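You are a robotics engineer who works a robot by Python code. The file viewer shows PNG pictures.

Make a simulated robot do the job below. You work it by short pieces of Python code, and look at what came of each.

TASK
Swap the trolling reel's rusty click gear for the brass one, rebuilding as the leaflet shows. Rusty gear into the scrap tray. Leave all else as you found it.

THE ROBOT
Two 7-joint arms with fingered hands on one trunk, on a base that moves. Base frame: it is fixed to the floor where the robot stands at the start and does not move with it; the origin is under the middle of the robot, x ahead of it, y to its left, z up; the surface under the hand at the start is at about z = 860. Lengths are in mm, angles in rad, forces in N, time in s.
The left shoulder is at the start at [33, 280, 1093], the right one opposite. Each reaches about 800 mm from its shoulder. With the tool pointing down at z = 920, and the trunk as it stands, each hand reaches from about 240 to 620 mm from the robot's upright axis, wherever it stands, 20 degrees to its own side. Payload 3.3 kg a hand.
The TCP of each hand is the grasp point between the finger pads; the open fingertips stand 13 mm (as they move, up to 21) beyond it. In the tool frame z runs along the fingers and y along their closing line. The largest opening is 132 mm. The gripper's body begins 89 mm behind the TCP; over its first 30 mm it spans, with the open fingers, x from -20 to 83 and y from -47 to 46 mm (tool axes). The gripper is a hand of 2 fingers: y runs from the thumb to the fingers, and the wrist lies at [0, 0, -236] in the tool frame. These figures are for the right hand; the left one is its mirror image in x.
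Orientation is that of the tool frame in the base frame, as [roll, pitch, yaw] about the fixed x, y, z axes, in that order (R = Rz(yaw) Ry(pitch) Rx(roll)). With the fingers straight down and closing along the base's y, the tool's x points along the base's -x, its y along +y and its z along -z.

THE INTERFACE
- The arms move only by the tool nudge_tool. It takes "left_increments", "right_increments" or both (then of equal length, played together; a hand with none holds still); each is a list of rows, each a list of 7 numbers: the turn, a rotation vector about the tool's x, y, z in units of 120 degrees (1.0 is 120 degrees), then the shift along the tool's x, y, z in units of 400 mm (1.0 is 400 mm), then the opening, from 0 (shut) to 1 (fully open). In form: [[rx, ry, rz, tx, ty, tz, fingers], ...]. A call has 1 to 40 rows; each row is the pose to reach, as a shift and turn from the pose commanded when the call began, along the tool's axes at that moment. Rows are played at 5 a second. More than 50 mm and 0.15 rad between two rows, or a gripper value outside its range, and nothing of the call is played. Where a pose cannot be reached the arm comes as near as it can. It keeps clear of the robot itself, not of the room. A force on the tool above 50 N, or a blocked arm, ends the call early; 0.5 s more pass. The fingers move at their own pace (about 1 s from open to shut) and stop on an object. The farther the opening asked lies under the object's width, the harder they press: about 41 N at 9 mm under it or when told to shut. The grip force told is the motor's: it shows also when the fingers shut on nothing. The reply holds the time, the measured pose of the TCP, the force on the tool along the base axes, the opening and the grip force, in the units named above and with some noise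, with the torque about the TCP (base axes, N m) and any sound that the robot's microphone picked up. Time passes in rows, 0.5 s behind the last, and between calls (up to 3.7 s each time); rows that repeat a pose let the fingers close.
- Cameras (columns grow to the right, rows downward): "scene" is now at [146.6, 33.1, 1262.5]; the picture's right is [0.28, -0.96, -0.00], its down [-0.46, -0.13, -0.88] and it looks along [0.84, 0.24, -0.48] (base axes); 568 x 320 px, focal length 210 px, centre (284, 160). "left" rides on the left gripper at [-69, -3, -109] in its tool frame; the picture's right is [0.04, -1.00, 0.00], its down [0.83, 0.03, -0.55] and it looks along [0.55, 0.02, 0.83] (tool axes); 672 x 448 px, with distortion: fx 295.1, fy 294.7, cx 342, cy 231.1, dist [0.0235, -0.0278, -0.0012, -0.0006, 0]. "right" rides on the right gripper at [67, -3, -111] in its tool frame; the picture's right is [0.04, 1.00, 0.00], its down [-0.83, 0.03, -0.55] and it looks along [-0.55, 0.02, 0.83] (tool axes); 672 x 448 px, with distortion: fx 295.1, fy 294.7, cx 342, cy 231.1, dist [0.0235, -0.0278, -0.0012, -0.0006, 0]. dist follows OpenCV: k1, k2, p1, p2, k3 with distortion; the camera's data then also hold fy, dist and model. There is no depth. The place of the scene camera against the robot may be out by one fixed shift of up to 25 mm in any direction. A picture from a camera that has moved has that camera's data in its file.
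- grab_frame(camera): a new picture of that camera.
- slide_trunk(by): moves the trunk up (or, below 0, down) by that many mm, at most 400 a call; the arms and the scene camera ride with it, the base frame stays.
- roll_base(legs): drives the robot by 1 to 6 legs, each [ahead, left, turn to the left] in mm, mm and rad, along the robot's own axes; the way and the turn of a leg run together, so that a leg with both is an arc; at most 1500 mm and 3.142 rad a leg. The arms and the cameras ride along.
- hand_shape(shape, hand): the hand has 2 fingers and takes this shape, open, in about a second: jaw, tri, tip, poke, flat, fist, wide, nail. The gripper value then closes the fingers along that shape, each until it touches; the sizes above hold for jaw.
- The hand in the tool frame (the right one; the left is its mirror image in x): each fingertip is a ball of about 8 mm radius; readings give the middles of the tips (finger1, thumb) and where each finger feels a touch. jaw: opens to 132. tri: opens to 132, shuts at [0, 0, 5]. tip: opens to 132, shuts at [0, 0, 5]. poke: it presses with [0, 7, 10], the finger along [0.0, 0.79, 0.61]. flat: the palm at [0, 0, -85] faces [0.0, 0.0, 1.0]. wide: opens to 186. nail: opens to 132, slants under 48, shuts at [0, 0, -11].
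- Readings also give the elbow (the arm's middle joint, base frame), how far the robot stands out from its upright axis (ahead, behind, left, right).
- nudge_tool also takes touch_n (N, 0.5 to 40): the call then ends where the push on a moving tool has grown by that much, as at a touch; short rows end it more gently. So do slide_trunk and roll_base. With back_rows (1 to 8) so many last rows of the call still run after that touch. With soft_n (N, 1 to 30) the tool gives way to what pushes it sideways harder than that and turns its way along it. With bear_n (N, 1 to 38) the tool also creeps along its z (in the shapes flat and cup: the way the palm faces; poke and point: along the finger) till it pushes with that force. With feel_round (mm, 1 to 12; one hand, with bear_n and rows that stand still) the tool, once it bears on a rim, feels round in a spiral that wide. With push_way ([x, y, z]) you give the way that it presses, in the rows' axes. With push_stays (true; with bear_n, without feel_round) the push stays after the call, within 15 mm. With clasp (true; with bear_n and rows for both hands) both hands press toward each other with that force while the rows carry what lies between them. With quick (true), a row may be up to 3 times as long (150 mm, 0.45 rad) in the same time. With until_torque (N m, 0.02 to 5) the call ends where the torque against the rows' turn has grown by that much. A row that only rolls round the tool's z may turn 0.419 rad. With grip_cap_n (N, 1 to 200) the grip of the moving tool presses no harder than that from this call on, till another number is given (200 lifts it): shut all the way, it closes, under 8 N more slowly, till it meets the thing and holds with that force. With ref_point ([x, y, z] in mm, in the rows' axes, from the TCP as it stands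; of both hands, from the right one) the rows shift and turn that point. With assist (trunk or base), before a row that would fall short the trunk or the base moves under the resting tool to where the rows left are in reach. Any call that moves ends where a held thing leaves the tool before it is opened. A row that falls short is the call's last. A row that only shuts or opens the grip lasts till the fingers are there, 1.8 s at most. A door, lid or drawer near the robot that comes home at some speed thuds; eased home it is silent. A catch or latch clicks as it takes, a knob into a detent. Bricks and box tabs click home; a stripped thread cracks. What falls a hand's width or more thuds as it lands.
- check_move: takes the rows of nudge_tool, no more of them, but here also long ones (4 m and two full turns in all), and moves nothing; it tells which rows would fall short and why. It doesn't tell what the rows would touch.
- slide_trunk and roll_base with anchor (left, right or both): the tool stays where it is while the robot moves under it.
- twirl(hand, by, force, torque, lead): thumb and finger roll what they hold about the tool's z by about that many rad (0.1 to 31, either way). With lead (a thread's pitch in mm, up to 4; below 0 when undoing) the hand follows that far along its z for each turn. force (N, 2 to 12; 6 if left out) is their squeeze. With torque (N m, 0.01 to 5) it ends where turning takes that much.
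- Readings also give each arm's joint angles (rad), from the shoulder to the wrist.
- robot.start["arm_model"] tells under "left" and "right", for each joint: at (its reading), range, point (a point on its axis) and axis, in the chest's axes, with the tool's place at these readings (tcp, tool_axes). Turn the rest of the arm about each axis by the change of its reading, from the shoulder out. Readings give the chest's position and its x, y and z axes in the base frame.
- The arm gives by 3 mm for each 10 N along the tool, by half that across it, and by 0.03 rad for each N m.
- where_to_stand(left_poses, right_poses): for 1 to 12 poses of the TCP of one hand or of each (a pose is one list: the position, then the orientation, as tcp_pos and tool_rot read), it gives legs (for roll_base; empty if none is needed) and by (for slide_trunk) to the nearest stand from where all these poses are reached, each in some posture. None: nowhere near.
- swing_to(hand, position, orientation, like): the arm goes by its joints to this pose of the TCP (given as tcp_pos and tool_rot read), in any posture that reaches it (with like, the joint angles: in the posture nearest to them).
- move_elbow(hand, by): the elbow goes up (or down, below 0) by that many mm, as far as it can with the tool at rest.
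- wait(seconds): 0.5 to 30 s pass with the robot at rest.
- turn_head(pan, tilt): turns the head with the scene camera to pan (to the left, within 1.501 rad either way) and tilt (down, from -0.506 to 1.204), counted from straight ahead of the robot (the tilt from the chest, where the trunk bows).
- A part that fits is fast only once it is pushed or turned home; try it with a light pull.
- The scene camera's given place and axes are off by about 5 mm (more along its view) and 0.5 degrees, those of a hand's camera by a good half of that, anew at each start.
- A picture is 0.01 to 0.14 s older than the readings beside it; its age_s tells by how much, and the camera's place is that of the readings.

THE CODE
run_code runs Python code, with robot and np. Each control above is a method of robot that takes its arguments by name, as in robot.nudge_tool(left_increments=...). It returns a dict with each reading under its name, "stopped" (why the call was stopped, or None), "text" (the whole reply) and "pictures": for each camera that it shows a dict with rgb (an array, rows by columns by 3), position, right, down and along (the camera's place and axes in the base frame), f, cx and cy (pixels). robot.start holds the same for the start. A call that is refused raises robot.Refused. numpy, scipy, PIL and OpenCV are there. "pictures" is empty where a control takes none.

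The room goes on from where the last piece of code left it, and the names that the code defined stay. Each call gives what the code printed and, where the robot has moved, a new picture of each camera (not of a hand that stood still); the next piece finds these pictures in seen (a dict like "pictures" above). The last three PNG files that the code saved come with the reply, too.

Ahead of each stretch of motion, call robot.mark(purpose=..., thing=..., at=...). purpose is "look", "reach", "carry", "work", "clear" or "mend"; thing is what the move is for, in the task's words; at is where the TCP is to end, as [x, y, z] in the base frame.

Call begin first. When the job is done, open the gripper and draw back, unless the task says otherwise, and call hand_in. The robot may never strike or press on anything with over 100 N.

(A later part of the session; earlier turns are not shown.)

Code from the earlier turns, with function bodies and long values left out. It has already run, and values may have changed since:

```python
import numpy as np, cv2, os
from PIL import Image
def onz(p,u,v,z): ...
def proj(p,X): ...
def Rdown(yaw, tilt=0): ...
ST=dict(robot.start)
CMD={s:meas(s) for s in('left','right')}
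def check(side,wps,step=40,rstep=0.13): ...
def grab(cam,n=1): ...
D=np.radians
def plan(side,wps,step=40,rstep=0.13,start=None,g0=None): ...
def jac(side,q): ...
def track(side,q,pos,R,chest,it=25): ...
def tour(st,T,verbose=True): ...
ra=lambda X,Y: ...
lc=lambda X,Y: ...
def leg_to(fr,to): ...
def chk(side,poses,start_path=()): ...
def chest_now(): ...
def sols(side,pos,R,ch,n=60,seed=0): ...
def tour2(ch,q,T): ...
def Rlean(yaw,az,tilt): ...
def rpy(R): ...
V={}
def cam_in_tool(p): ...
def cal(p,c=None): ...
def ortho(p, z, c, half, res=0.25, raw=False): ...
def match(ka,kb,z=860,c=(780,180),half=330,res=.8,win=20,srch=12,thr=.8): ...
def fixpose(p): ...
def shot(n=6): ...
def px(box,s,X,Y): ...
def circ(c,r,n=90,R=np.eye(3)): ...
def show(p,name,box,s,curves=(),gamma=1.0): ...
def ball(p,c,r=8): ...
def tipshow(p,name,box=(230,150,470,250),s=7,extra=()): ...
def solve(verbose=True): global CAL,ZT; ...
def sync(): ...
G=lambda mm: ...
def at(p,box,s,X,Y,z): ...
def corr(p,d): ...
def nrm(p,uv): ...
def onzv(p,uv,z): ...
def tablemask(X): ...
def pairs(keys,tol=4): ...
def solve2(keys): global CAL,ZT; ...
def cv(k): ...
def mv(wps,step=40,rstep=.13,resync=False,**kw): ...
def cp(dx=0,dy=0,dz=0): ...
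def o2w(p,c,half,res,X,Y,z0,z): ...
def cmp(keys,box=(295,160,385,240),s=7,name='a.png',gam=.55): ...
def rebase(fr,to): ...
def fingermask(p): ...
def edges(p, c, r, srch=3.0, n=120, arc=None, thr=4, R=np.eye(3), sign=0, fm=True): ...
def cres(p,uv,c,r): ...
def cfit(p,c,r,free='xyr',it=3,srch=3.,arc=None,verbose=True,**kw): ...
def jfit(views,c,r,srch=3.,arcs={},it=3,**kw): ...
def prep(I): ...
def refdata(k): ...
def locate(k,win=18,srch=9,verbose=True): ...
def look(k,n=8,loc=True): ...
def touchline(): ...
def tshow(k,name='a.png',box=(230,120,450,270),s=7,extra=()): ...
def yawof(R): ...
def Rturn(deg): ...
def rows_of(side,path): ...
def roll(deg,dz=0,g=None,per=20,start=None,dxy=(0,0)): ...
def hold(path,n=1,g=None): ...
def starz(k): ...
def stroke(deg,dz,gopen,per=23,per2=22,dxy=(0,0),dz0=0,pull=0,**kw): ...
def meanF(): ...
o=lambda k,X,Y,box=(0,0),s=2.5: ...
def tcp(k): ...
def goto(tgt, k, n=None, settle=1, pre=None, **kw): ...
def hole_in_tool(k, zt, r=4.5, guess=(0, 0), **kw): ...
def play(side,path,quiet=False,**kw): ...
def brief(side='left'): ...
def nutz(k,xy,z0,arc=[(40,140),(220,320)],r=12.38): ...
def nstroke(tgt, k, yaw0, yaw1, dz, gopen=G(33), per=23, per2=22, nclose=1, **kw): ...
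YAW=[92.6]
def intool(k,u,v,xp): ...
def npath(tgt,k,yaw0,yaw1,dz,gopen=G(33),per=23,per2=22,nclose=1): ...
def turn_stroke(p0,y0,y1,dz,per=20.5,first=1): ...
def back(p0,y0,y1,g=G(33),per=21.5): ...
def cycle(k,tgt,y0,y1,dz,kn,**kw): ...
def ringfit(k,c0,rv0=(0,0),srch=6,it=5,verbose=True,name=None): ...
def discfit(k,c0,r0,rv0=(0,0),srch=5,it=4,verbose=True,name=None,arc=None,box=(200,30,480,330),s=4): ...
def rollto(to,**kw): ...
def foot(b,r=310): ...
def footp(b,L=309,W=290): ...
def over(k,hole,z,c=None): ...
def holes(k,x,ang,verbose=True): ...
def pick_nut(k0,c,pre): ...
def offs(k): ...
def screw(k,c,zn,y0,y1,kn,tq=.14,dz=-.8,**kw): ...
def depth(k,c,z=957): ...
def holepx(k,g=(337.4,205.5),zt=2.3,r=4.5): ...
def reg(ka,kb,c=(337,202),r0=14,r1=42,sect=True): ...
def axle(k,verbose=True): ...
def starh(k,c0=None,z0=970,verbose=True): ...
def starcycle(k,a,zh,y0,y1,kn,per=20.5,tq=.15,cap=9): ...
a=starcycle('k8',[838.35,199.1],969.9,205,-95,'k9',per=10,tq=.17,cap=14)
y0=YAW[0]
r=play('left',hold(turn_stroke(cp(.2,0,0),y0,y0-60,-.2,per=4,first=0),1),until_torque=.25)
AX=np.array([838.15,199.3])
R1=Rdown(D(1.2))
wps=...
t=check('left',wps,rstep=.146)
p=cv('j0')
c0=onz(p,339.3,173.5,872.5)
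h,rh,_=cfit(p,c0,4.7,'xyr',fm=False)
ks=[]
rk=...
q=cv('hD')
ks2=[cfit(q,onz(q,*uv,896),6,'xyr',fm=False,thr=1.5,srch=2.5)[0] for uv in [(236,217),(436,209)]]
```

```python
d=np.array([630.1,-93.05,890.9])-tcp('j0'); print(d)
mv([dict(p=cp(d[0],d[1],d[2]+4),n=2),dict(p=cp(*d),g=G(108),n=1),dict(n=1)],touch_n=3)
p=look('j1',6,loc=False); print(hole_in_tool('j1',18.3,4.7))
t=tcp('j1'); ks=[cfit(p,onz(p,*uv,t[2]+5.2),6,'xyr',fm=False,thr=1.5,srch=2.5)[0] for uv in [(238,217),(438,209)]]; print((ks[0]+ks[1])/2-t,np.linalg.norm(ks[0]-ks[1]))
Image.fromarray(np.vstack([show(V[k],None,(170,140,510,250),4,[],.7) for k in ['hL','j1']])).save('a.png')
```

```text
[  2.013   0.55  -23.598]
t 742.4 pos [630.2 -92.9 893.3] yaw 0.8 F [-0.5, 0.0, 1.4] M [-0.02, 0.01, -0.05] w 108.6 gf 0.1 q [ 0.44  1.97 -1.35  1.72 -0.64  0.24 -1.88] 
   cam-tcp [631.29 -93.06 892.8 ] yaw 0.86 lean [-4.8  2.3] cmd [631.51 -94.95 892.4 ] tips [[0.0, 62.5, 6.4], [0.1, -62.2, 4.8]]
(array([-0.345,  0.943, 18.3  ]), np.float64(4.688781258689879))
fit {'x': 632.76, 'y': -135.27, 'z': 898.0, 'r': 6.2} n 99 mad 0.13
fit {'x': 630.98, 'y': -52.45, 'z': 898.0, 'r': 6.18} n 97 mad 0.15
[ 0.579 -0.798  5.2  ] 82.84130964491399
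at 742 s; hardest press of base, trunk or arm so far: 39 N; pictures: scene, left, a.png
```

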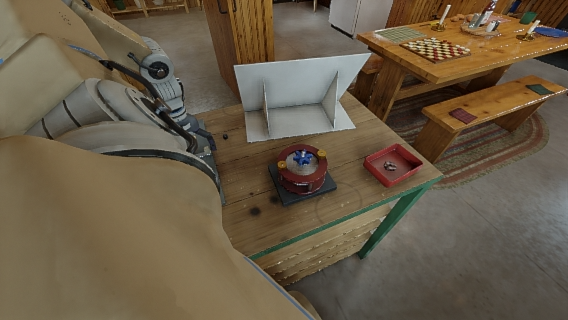

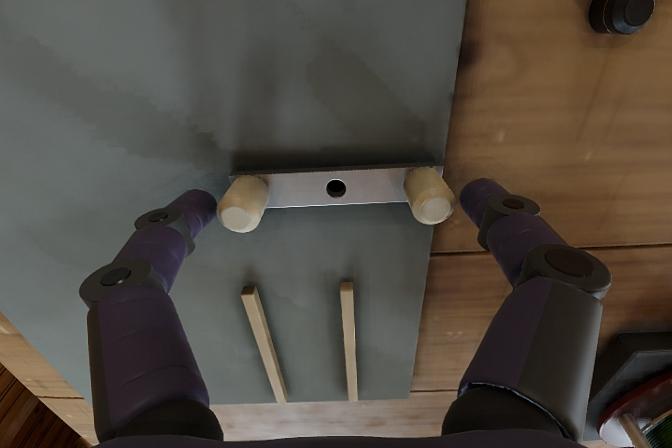

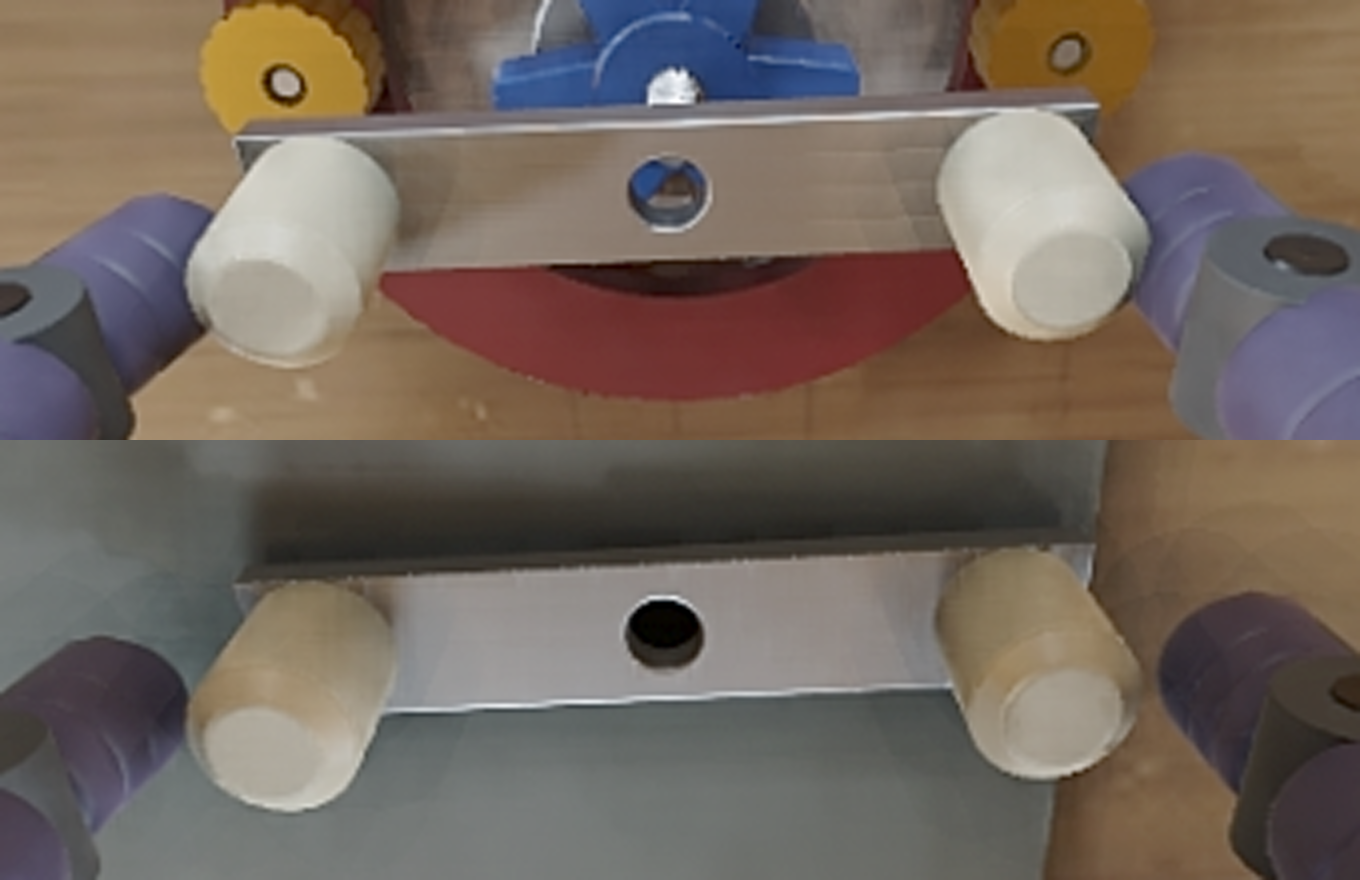

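```python
mv([dict(p=cp(.5,-.4,-.9),g=G(105),n=1),dict(g=0,n=1),dict(n=2)],grip_cap_n=6); touchline(); look('j2',4,loc=False); print(hole_in_tool('j2',18.1,4.7))
Rm=Rdown(D(-1.8))
if 92<ST['left_gripper_width']<101 and ST['left_finger_force']>3:
    wps=[dict(p=cp(0,0,14),n=2),dict(p=[650,-80,950]),dict(p=[710,-30,985]),dict(p=[800,80,1022]),dict(p=[833,180,1020],R=Rm),dict(p=[AX[0],AX[1],1016],n=1),dict(p=[AX[0],AX[1],1011],n=2)]
    t=check('left',wps)
    if 'every row is in reach' in t:
        robot.mark(purpose='carry',thing='handle',at=[*AX,991.6])
        mv(wps+[dict(n=1)]); touchline(); look('j3'); H=hole_in_tool('j3',18.1,4.7)[0]; m=axle('j3'); print(H,over('j3',H,1010,m)-tcp('j3'))
        show(cv('j3'),'a.png',(200,110,480,260),6,[(circ([*m,985.62],2.98,30),(0,255,0))],gamma=.7)
```

```text
t 743.9 pos [628.9 -94.1 891.3] yaw 0.8 F [0.0, -0.1, 0.2] M [0.02, 0.01, 0.0] w 96.0 gf 6.4 q [ 0.44  1.97 -1.36  1.72 -0.64  0.23 -1.88] 
   | left_mean force: [0.16, -0.12, 0.34]
   cam-tcp [630.19 -93.13 890.76] yaw 0.95 lean [-3.9  2.5] cmd [632.01 -95.35 891.5 ] tips [[0.1, 54.3, 5.1], [-0.1, -57.0, 4.8]]
['left_touch: [[-0.5, 49.0, 6.1], [-1.7, -50.2, 4.9]]']
(array([-0.789, -0.581, 18.1  ]), np.float64(4.709533242941112))
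every row is in reach
left fingertips at the last pose, as now bent (base frame): [[837.0, 145.0, 1005.0], [841.0, 256.0, 1006.0]]
t 747.8 pos [ 838.6  200.1 1011.5] yaw -2.3 F [-0.2, -0.2, 0.2] M [0.04, 0.01, 0.03] w 95.5 gf 6.9 q [-0.68  2.36  0.49  2.07 -0.97  0.34 -0.8 ] 
   cam-tcp [ 839.54  200.26 1010.71] yaw -2.16 lean [-1.7  0. ] cmd [ 838.15  199.3  1011.  ] tips [[0.1, 54.3, 5.1], [-0.8, -56.6, 4.9]]
['left_touch: [[-1.2, 49.3, 6.0], [-1.1, -50.9, 5.2]]']
loc j3 n 71 tcp [ 838.35  199.31 1011.2 ] yaw 357.78 lean [-3.4 -2.1] d [-1.2 -0.9  0.5 -2.1  1.6 -0.9] sd [0.21 0.25 0.09] res 0.18
nuts [836.34 139.29] [840.17 259.3 ] mid [838.26 199.3 ] ring [839.02 198.48] [839.22 198.46] line 88.2
[-1.299 -0.582 18.1  ] [ 1.245 -0.608 -1.204]
at 748 s; hardest press of base, trunk or arm so far: 39 N; pictures: scene, left, a.png
```

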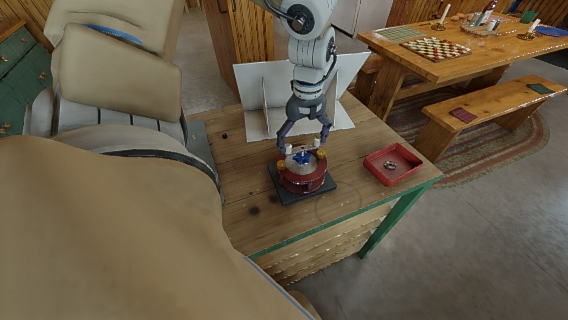

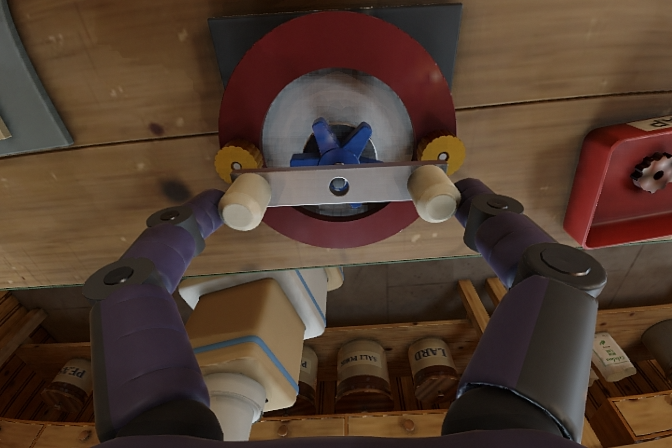

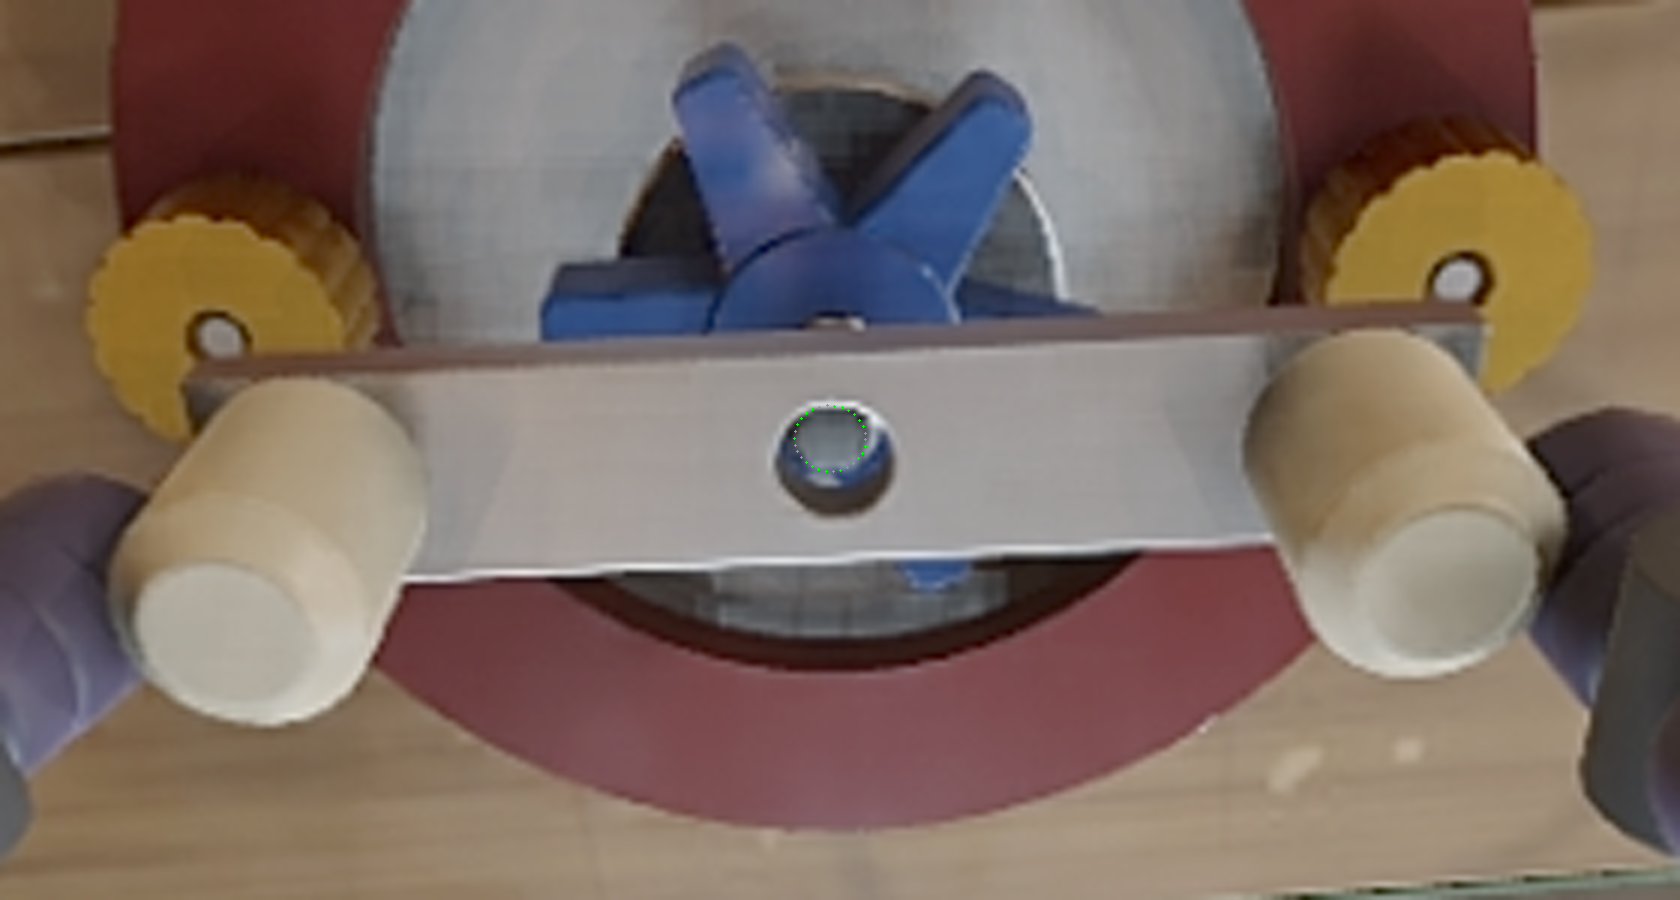

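```python
d=over('j3',H,991.5,m)-tcp('j3')
mv([dict(p=cp(1.1,-.6,-1.2),n=1),dict(n=1),dict(p=cp(1.1,-.6,-9),step=2.2),dict(p=cp(1.3,-.8,d[2]+3),step=4),dict(p=cp(1.3,-.8,d[2]),n=2),dict(n=1)],touch_n=3); touchline()
look('j4'); print(offs('j4'),hole_in_tool('j4',18.1,4.7))
Image.fromarray(np.vstack([show(V[k],None,(170,120,510,250),4,[],.7) for k in ['hG','j4']])).save('a.png')
```

```text
t 750.1 pos [840.1 198.1 991.6] yaw -2.3 F [0.1, -0.6, -1.3] M [-0.04, -0.03, -0.01] w 95.5 gf 6.5 q [-0.74  2.36  0.48  2.07 -0.94  0.28 -0.79] 
   cam-tcp [842.1  198.81 992.43] yaw -2.25 lean [-0.2 -1.3] cmd [839.45 198.5  991.3 ] tips [[0.1, 54.3, 5.1], [-0.8, -56.6, 4.9]]
['left_touch: [[-1.4, 49.4, 6.1], [-2.0, -50.0, 5.4]]']
loc j4 n 59 tcp [839.99 198.48 991.44] yaw 357.77 lean [-2.4 -1.2] d [-2.1 -0.3 -1.   0.2  2.2  0.3] sd [0.2  0.23 0.1 ] res 0.15
[-0.136  0.111] (array([-1.144, -0.123, 18.1  ]), np.float64(4.587663051310951))
at 750 s; hardest press of base, trunk or arm so far: 39 N; pictures: scene, left, a.png
```

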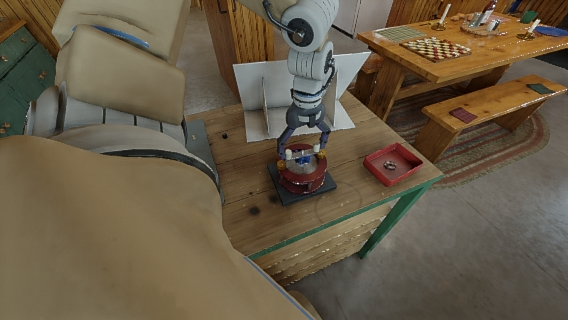

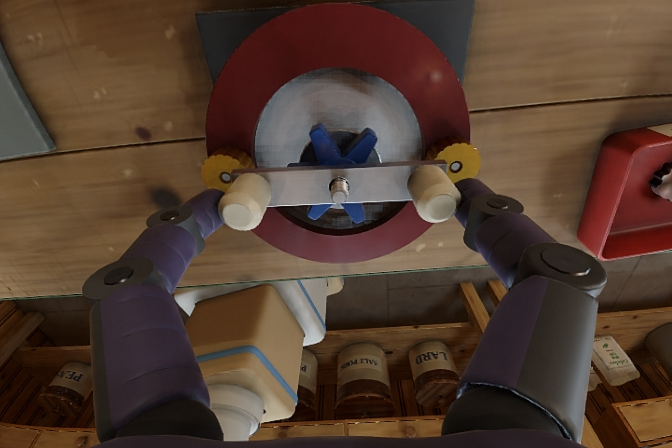

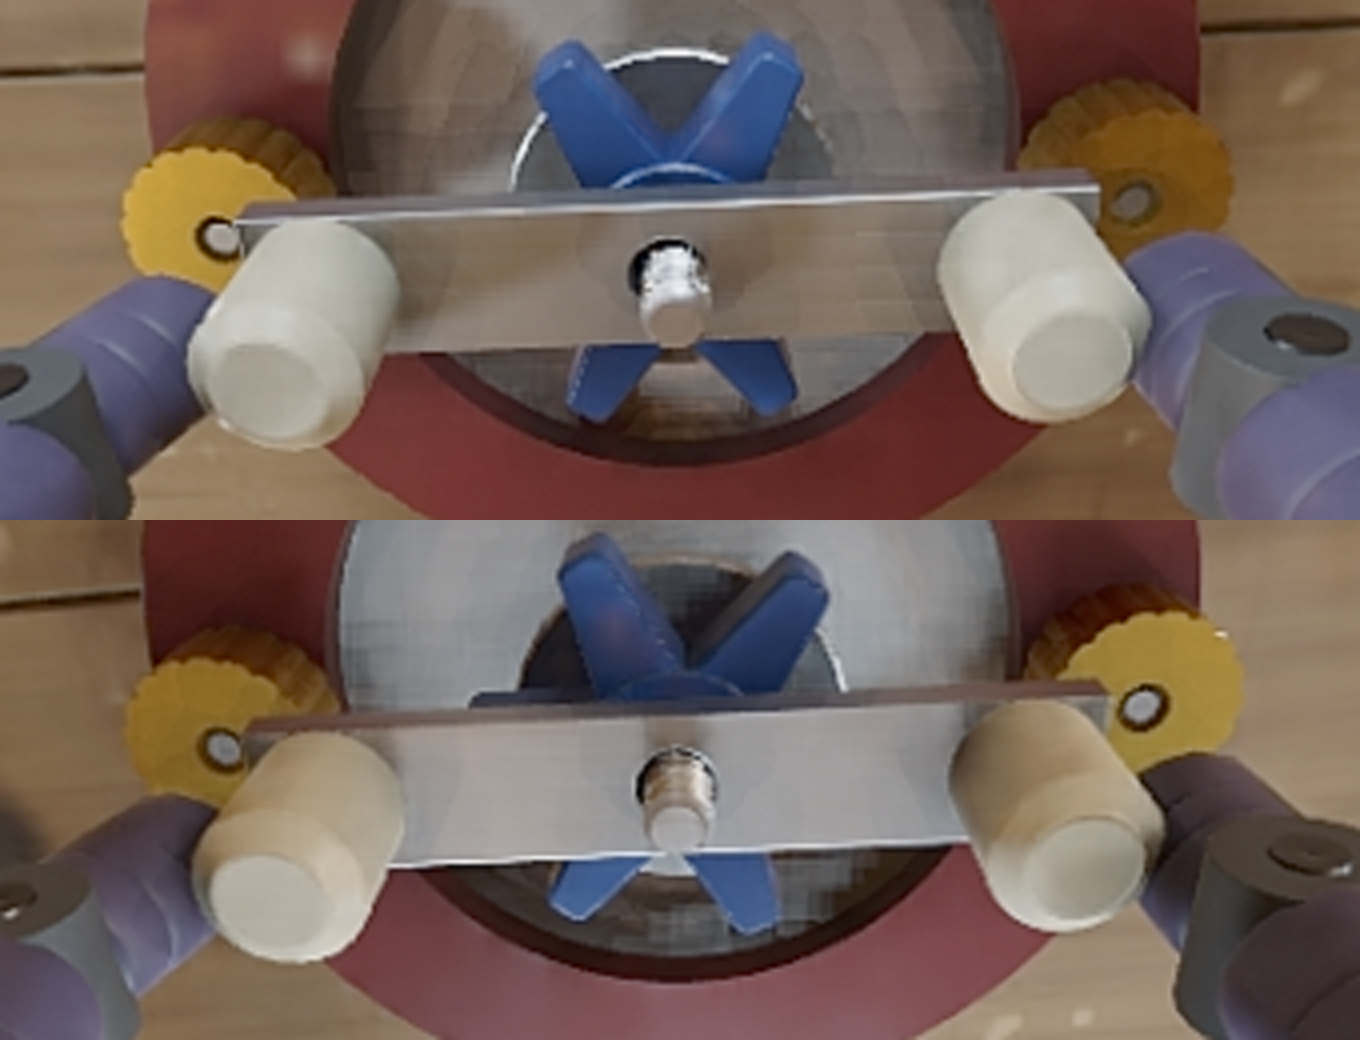

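```python
for k in ['a','b','b2','c','capG','t','m1']+['f%d'%i for i in range(8,15)]:
    try: print(k,tcp(k).round(1),round(yawof(V[k]['R']),1),V[k]['R'][:,2].round(2))
    except Exception as e: print(k,e)
ims=[]
for k,z in [('e0',877.5),('e2',877.5),('j0',877.5),('j2',877.5),('b0',877.5),('b4',877.5)]:
    p=cv(k); uv=proj(p,[567,19,870])[0]; u,v=int(uv[0]),int(uv[1]); u=min(max(u,35),636); v=min(max(v,35),412)
    ims.append(show(p,None,(u-35,v-35,u+35,v+35),6,[(circ([567,19,877.5],6,16),(0,255,0)),(circ([567,19,860],8.6,16),(255,0,0))],.5))
Image.fromarray(np.vstack([np.hstack(ims[:3]),np.hstack(ims[3:])])).save('a.png')
Image.fromarray(np.vstack([np.hstack([show(V[k],None,(270,140,410,260),3,[],.55) for k in ks]) for ks in (['b2','c','capG'],['f12','f13','f14'])])).save('b.png')
```

```text
a [ 837.9  150.  1130.2] 90.4 [ 0. -0. -1.]
b [ 838.1  178.  1046.8] 129.6 [ 0. -0. -1.]
b2 [ 838.3  178.6 1046.6] 129.6 [ 0. -0. -1.]
c [845.1 190.6 998.4] 90.5 [-0.  0. -1.]
capG [842.3 188.8 990.7] 89.9 [ 0.  0. -1.]
t [ 842.2  190.4 1004.6] 90.0 [ 0.  0. -1.]
m1 [733.2  44.8 990.4] 89.8 [ 0.01  0.01 -1.  ]
f8 [ 716.6 1831.4   79.7] 71.3 [ 0.1   0.29 -0.95]
f9 [ 715.4 1832.5  614.6] 71.1 [ 0.1   0.29 -0.95]
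f10 [ 598.8 2007.6 1072.3] 0.1 [ 0.  0. -1.]
f11 [ 754.9  202.7 1071.6] 14.7 [ 0.    0.01 -1.  ]
f12 [568.4   8.6 884. ] 0.3 [-0.89 -0.   -0.45]
f13 [569.4  18.7 872.2] 0.4 [-0.9  -0.   -0.44]
f14 [601.9  24.4 923.5] 10.0 [-0.21 -0.04 -0.98]
at 750 s; hardest press of base, trunk or arm so far: 39 N; pictures: a.png, b.png
```

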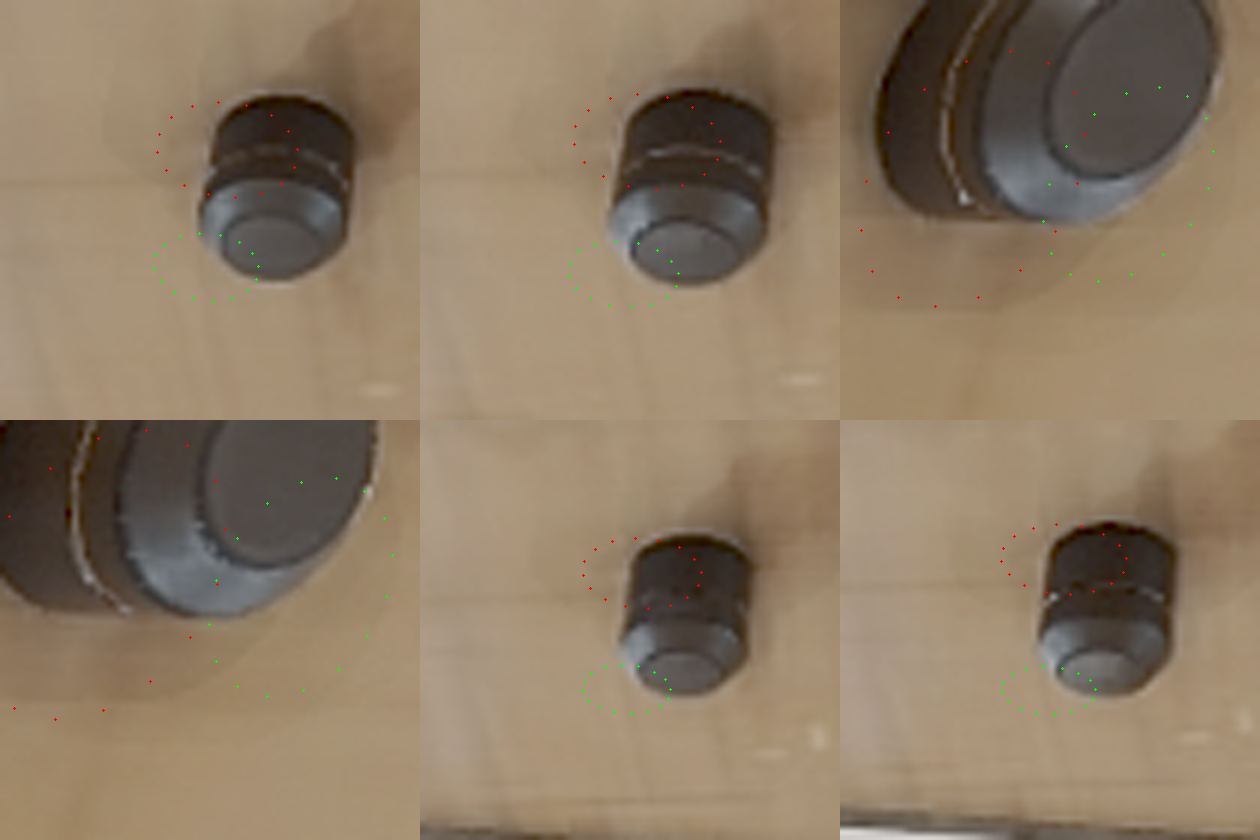

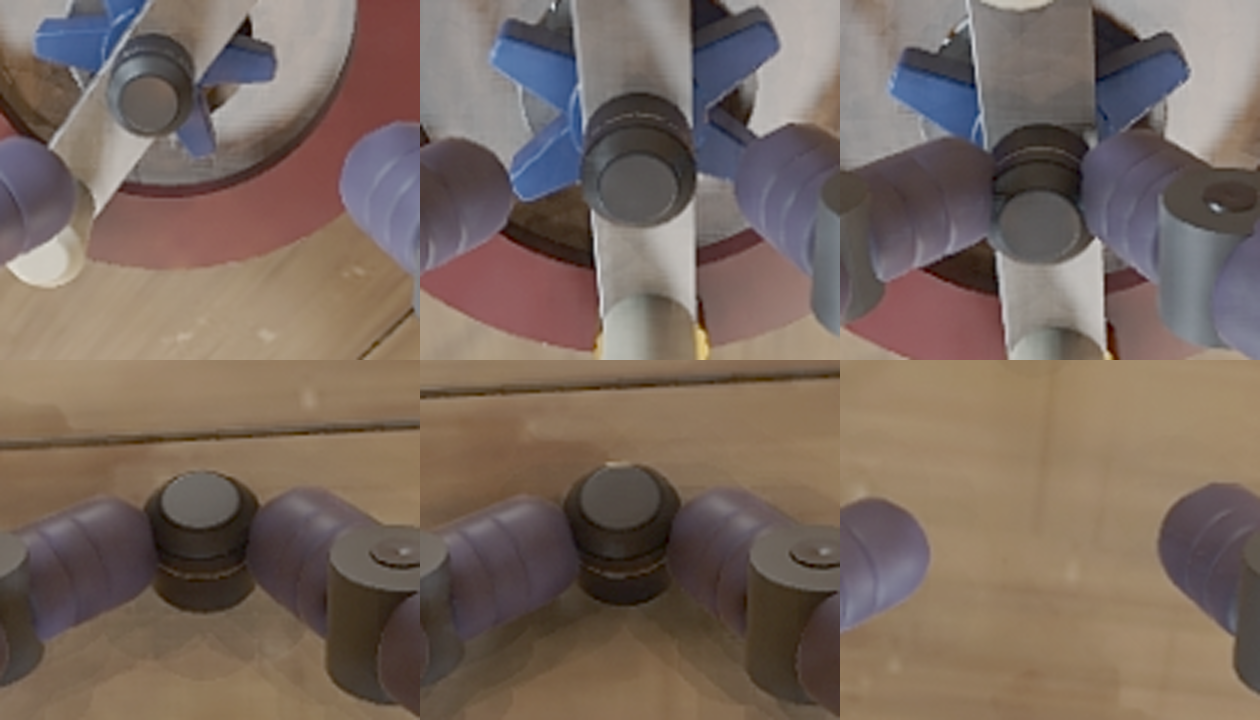

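```python
for k in ['e0','e2','j0','b0','b4']:
    p=cv(k); c,r,_=cfit(p,[559.3,16,877.5],6,'xyr',fm=False,thr=1,srch=2.5)
for k,c0 in [('c',[843,191.3,991]),('b2',[843,191.3,991]),('capG',[843,191.3,991])]:
    c,r,_=cfit(cv(k),c0,6,'xyr',fm=False,thr=1,srch=2.0)
sp=robot.grab_frame(camera='scene')['pictures']['scene']
show(sp,'a.png',(180,30,400,200),6,[(np.array([[589,101,1127],[669,514,1127],[620,100,860]]),(0,255,0)),(np.array([[559.3,16,877],[559.3,16,1113]]),(255,0,0))],gamma=.8)
print(robot.start['arm_model']['left'] if 0 else '')
```

```text
fit {'x': 559.02, 'y': 15.57, 'z': 877.5, 'r': 6.25} n 97 mad 0.15
fit {'x': 559.63, 'y': 15.31, 'z': 877.5, 'r': 6.26} n 96 mad 0.08
fit {'x': 560.92, 'y': 17.22, 'z': 877.5, 'r': 5.75} n 70 mad 0.07
fit {'x': 559.68, 'y': 15.73, 'z': 877.5, 'r': 5.36} n 113 mad 0.21
fit {'x': 559.78, 'y': 15.57, 'z': 877.5, 'r': 5.55} n 114 mad 0.35
fit {'x': 842.94, 'y': 192.42, 'z': 991.0, 'r': 5.85} n 85 mad 0.05
fit {'x': 843.01, 'y': 192.18, 'z': 991.0, 'r': 5.94} n 94 mad 0.07
fit {'x': 843.04, 'y': 192.53, 'z': 991.0, 'r': 5.98} n 98 mad 0.10
at 750 s; hardest press of base, trunk or arm so far: 39 N; pictures: a.png
```

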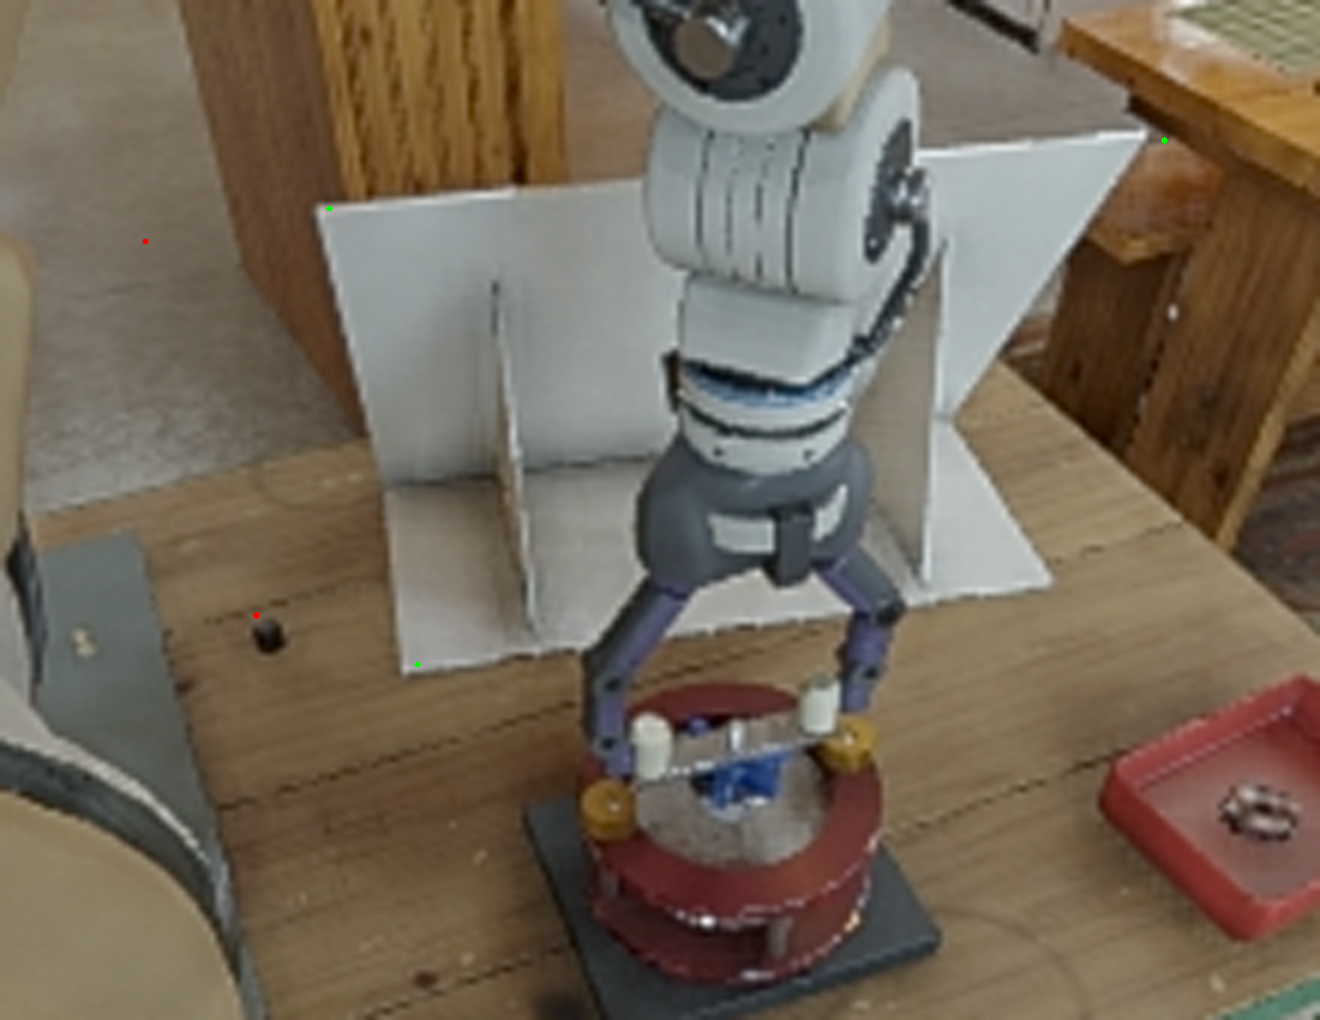

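```python
TL=D(12); RCAP=Rdown(D(88),TL); print(RCAP[:,2])
zc=RCAP[:,2]; capT=np.array([559.7,15.7,877.5])
wps=[dict(p=cp(0,0,-.6),n=1),dict(g=G(108),n=1),dict(p=cp(0,0,30),n=2),dict(p=[800,75,1015],g=G(70),R=Rdown(D(32),D(3))),dict(p=[700,-15,965],R=Rdown(D(68),D(9)),g=G(40)),dict(p=[590,-2,925],R=RCAP,g=G(30)),dict(p=capT+[2,-1,20],step=20)]
t=check('left',wps,rstep=.146); print(len(plan('left',wps,rstep=.146)))
if 'every row is in reach' in t:
    robot.mark(purpose='reach',thing='black cap',at=list(capT))
    mv(wps+[dict(n=1)],rstep=.146,grip_cap_n=7)
    p=look('z0',8); c,r,_=cfit(p,capT,5.95,'xy',fm=False,thr=1,srch=2.5); show(p,'a.png',(270,130,410,250),8,[(circ(c,5.95,24),(0,255,0))],.55)
```

```text
[ 0.007  0.208 -0.978]
every row is in reach
left fingertips at the last pose, as now bent (base frame): [[616.0, 16.0, 892.0], [505.0, 20.0, 893.0]]
20
t 755.4 pos [559.8  16.5 897.5] yaw 87.8 F [-0.1, 0.6, -0.6] M [0.02, -0.02, 0.01] w 30.2 gf 0.2 q [ 0.44  1.7  -0.98  1.23 -0.89  0.41 -0.58] 
   cam-tcp [557.99  17.43 897.35] yaw 87.84 lean [  7.4 209.6] cmd [561.7  14.7 897.5] tips [[-0.5, 23.8, 5.6], [0.6, -24.2, 4.0]]
loc z0 n 31 tcp [558.33  16.72 898.26] yaw 87.86 lean [  6.8 208.9] d [ 0.3 -0.7  0.9 -0.7  0.5  0.4] sd [0.22 0.16 0.37] res 0.21
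fit {'x': 559.01, 'y': 17.41, 'z': 877.5, 'r': 5.95} n 110 mad 0.26
at 755 s; hardest press of base, trunk or arm so far: 39 N; pictures: scene, left, a.png
```

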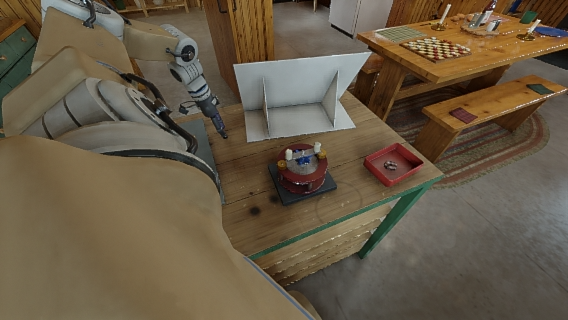

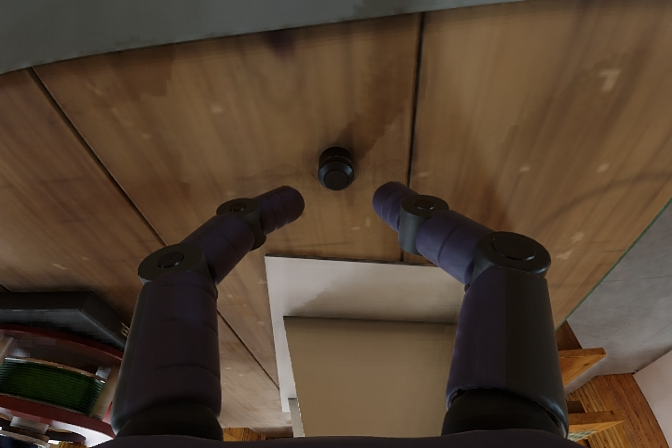

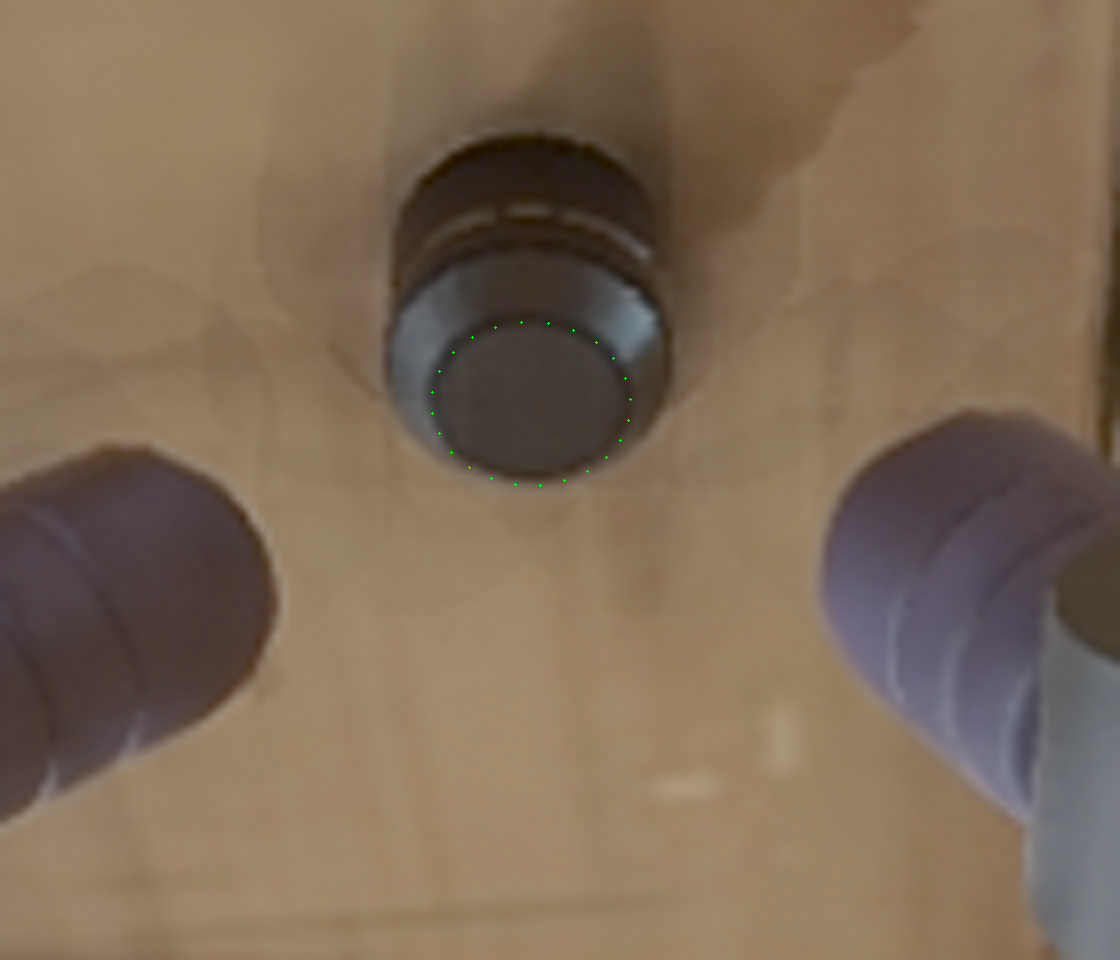

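```python
def silh(p,cx,cy,z0,z1,r):
    return [(circ([cx,cy,z0],r,40),(255,0,0)),(circ([cx,cy,z1],r,40),(0,255,255))]
p=cv('z0'); b,rb,uv=cfit(p,[559,16.3,860],8.6,'xy',arc=[(195,345)],fm=False,thr=1,srch=2.5); b2,rb2,uv=cfit(p,b,8.6,'xyr',arc=[(188,352)],fm=False,thr=1,srch=1.5)
for z in (877.5,878.5,879.5): cfit(p,[559,17,z],5.95,'xyr',fm=False,thr=1,srch=1.5,arc=[(140,400)])
show(p,'a.png',(300,135,375,200),14,silh(p,b[0],b[1],860,875,8.6)+[(circ([b[0],b[1],879],5.95,24),(0,255,0))],.55)
q=cv('c'); show(q,'b.png',(300,160,375,225),14,silh(q,843,191.35,973.5,988.5,8.6)+[(circ([843,191.35,992.5],5.95,24),(0,255,0))],.55)
```

```text
fit {'x': 559.22, 'y': 17.92, 'z': 860.0, 'r': 8.6} n 50 mad 0.08
fit {'x': 559.2, 'y': 18.5, 'z': 860.0, 'r': 9.09} n 53 mad 0.06
fit {'x': 559.05, 'y': 16.86, 'z': 877.5, 'r': 6.21} n 63 mad 0.06
fit {'x': 558.73, 'y': 17.14, 'z': 878.5, 'r': 6.12} n 70 mad 0.16
fit {'x': 558.68, 'y': 16.39, 'z': 879.5, 'r': 6.06} n 71 mad 0.16
at 755 s; hardest press of base, trunk or arm so far: 39 N; pictures: a.png, b.png
```

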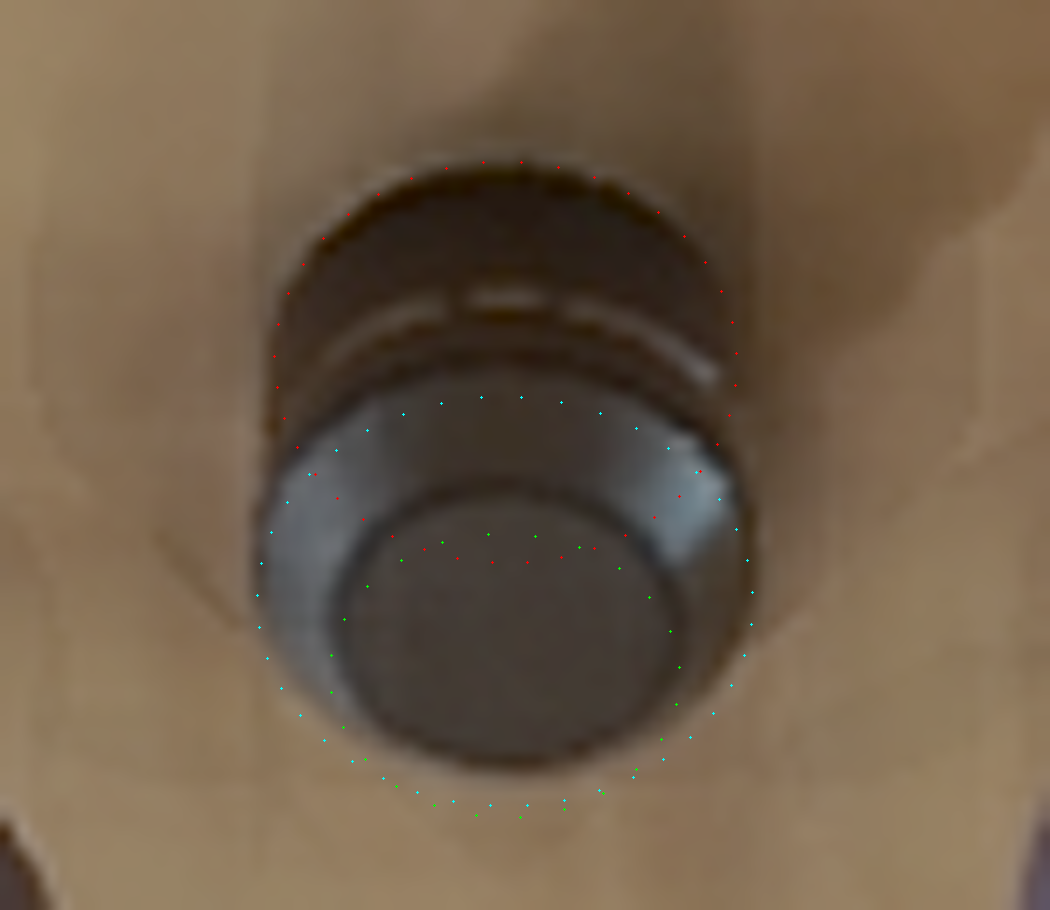

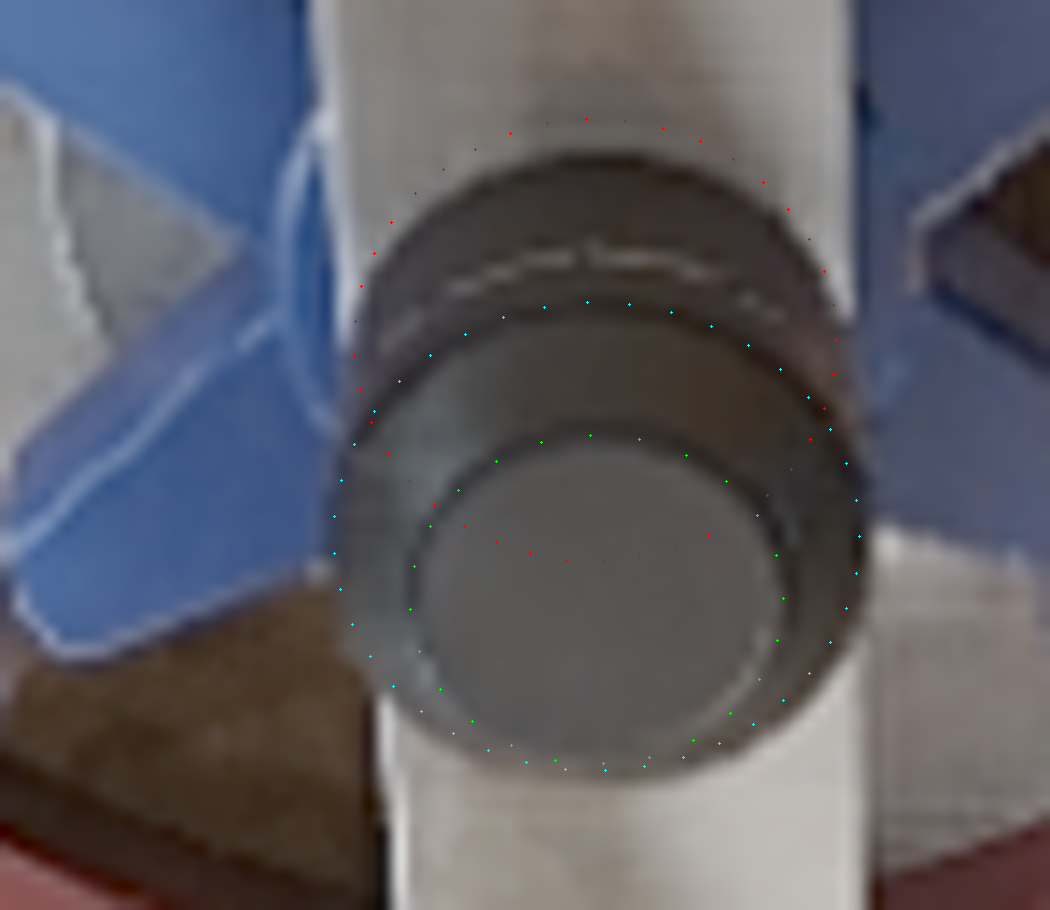

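```python
def capfit(k,c0,zt):
    p=cv(k); t,r,_=cfit(p,[c0[0],c0[1],zt],5.95,'xyr',fm=False,thr=1,srch=2,verbose=False); b,_,_=cfit(p,[c0[0],c0[1],zt-16.8],8.6,'xy',arc=[(200,340)],fm=False,thr=1,srch=2,verbose=False)
    print(k,'top',t.round(2),'r %.2f'%r,'base',b.round(2),'tcp',tcp(k).round(2)); return t,b
d=np.array([559.2,16.8,875.5])-tcp('z0')
mv([dict(p=cp(d[0],d[1],d[2]+4),n=2),dict(p=cp(*d),g=G(26),n=1),dict(n=1)],touch_n=3)
p=look('z1',8); t,b=capfit('z1',(559.2,17.8),876.8); tshow('z1',box=(270,140,410,250),s=9)
```

```text
t 757.2 pos [561.1  17.5 876. ] yaw 87.8 F [-0.1, -0.1, 4.1] M [-0.01, 0.05, 0.02] w 25.4 gf 0.1 q [ 0.42  1.65 -1.01  1.2  -0.84  0.39 -0.58] STOP stopped in row 4 (left hand): the force on the tool changed by as much as was asked; the commanded pose now li
   cam-tcp [560.98  18.37 875.28] yaw 87.83 lean [  7.2 210. ] cmd [562.57  14.78 876.  ] tips [[-0.4, 19.5, 4.6], [-0.2, -19.7, 3.8]]
loc z1 n 22 tcp [560.06  18.12 875.36] yaw 87.85 lean [  6.5 209.7] d [-0.9 -0.3  0.1 -0.3  0.7  0.5] sd [0.38 0.23 0.46] res 0.26
z1 top [559.52  17.75 876.8 ] r 5.88 base [559.42  18.07 860.  ] tcp [560.06  18.12 875.36]
at 757 s; hardest press of base, trunk or arm so far: 39 N; pictures: scene, left, a.png
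```

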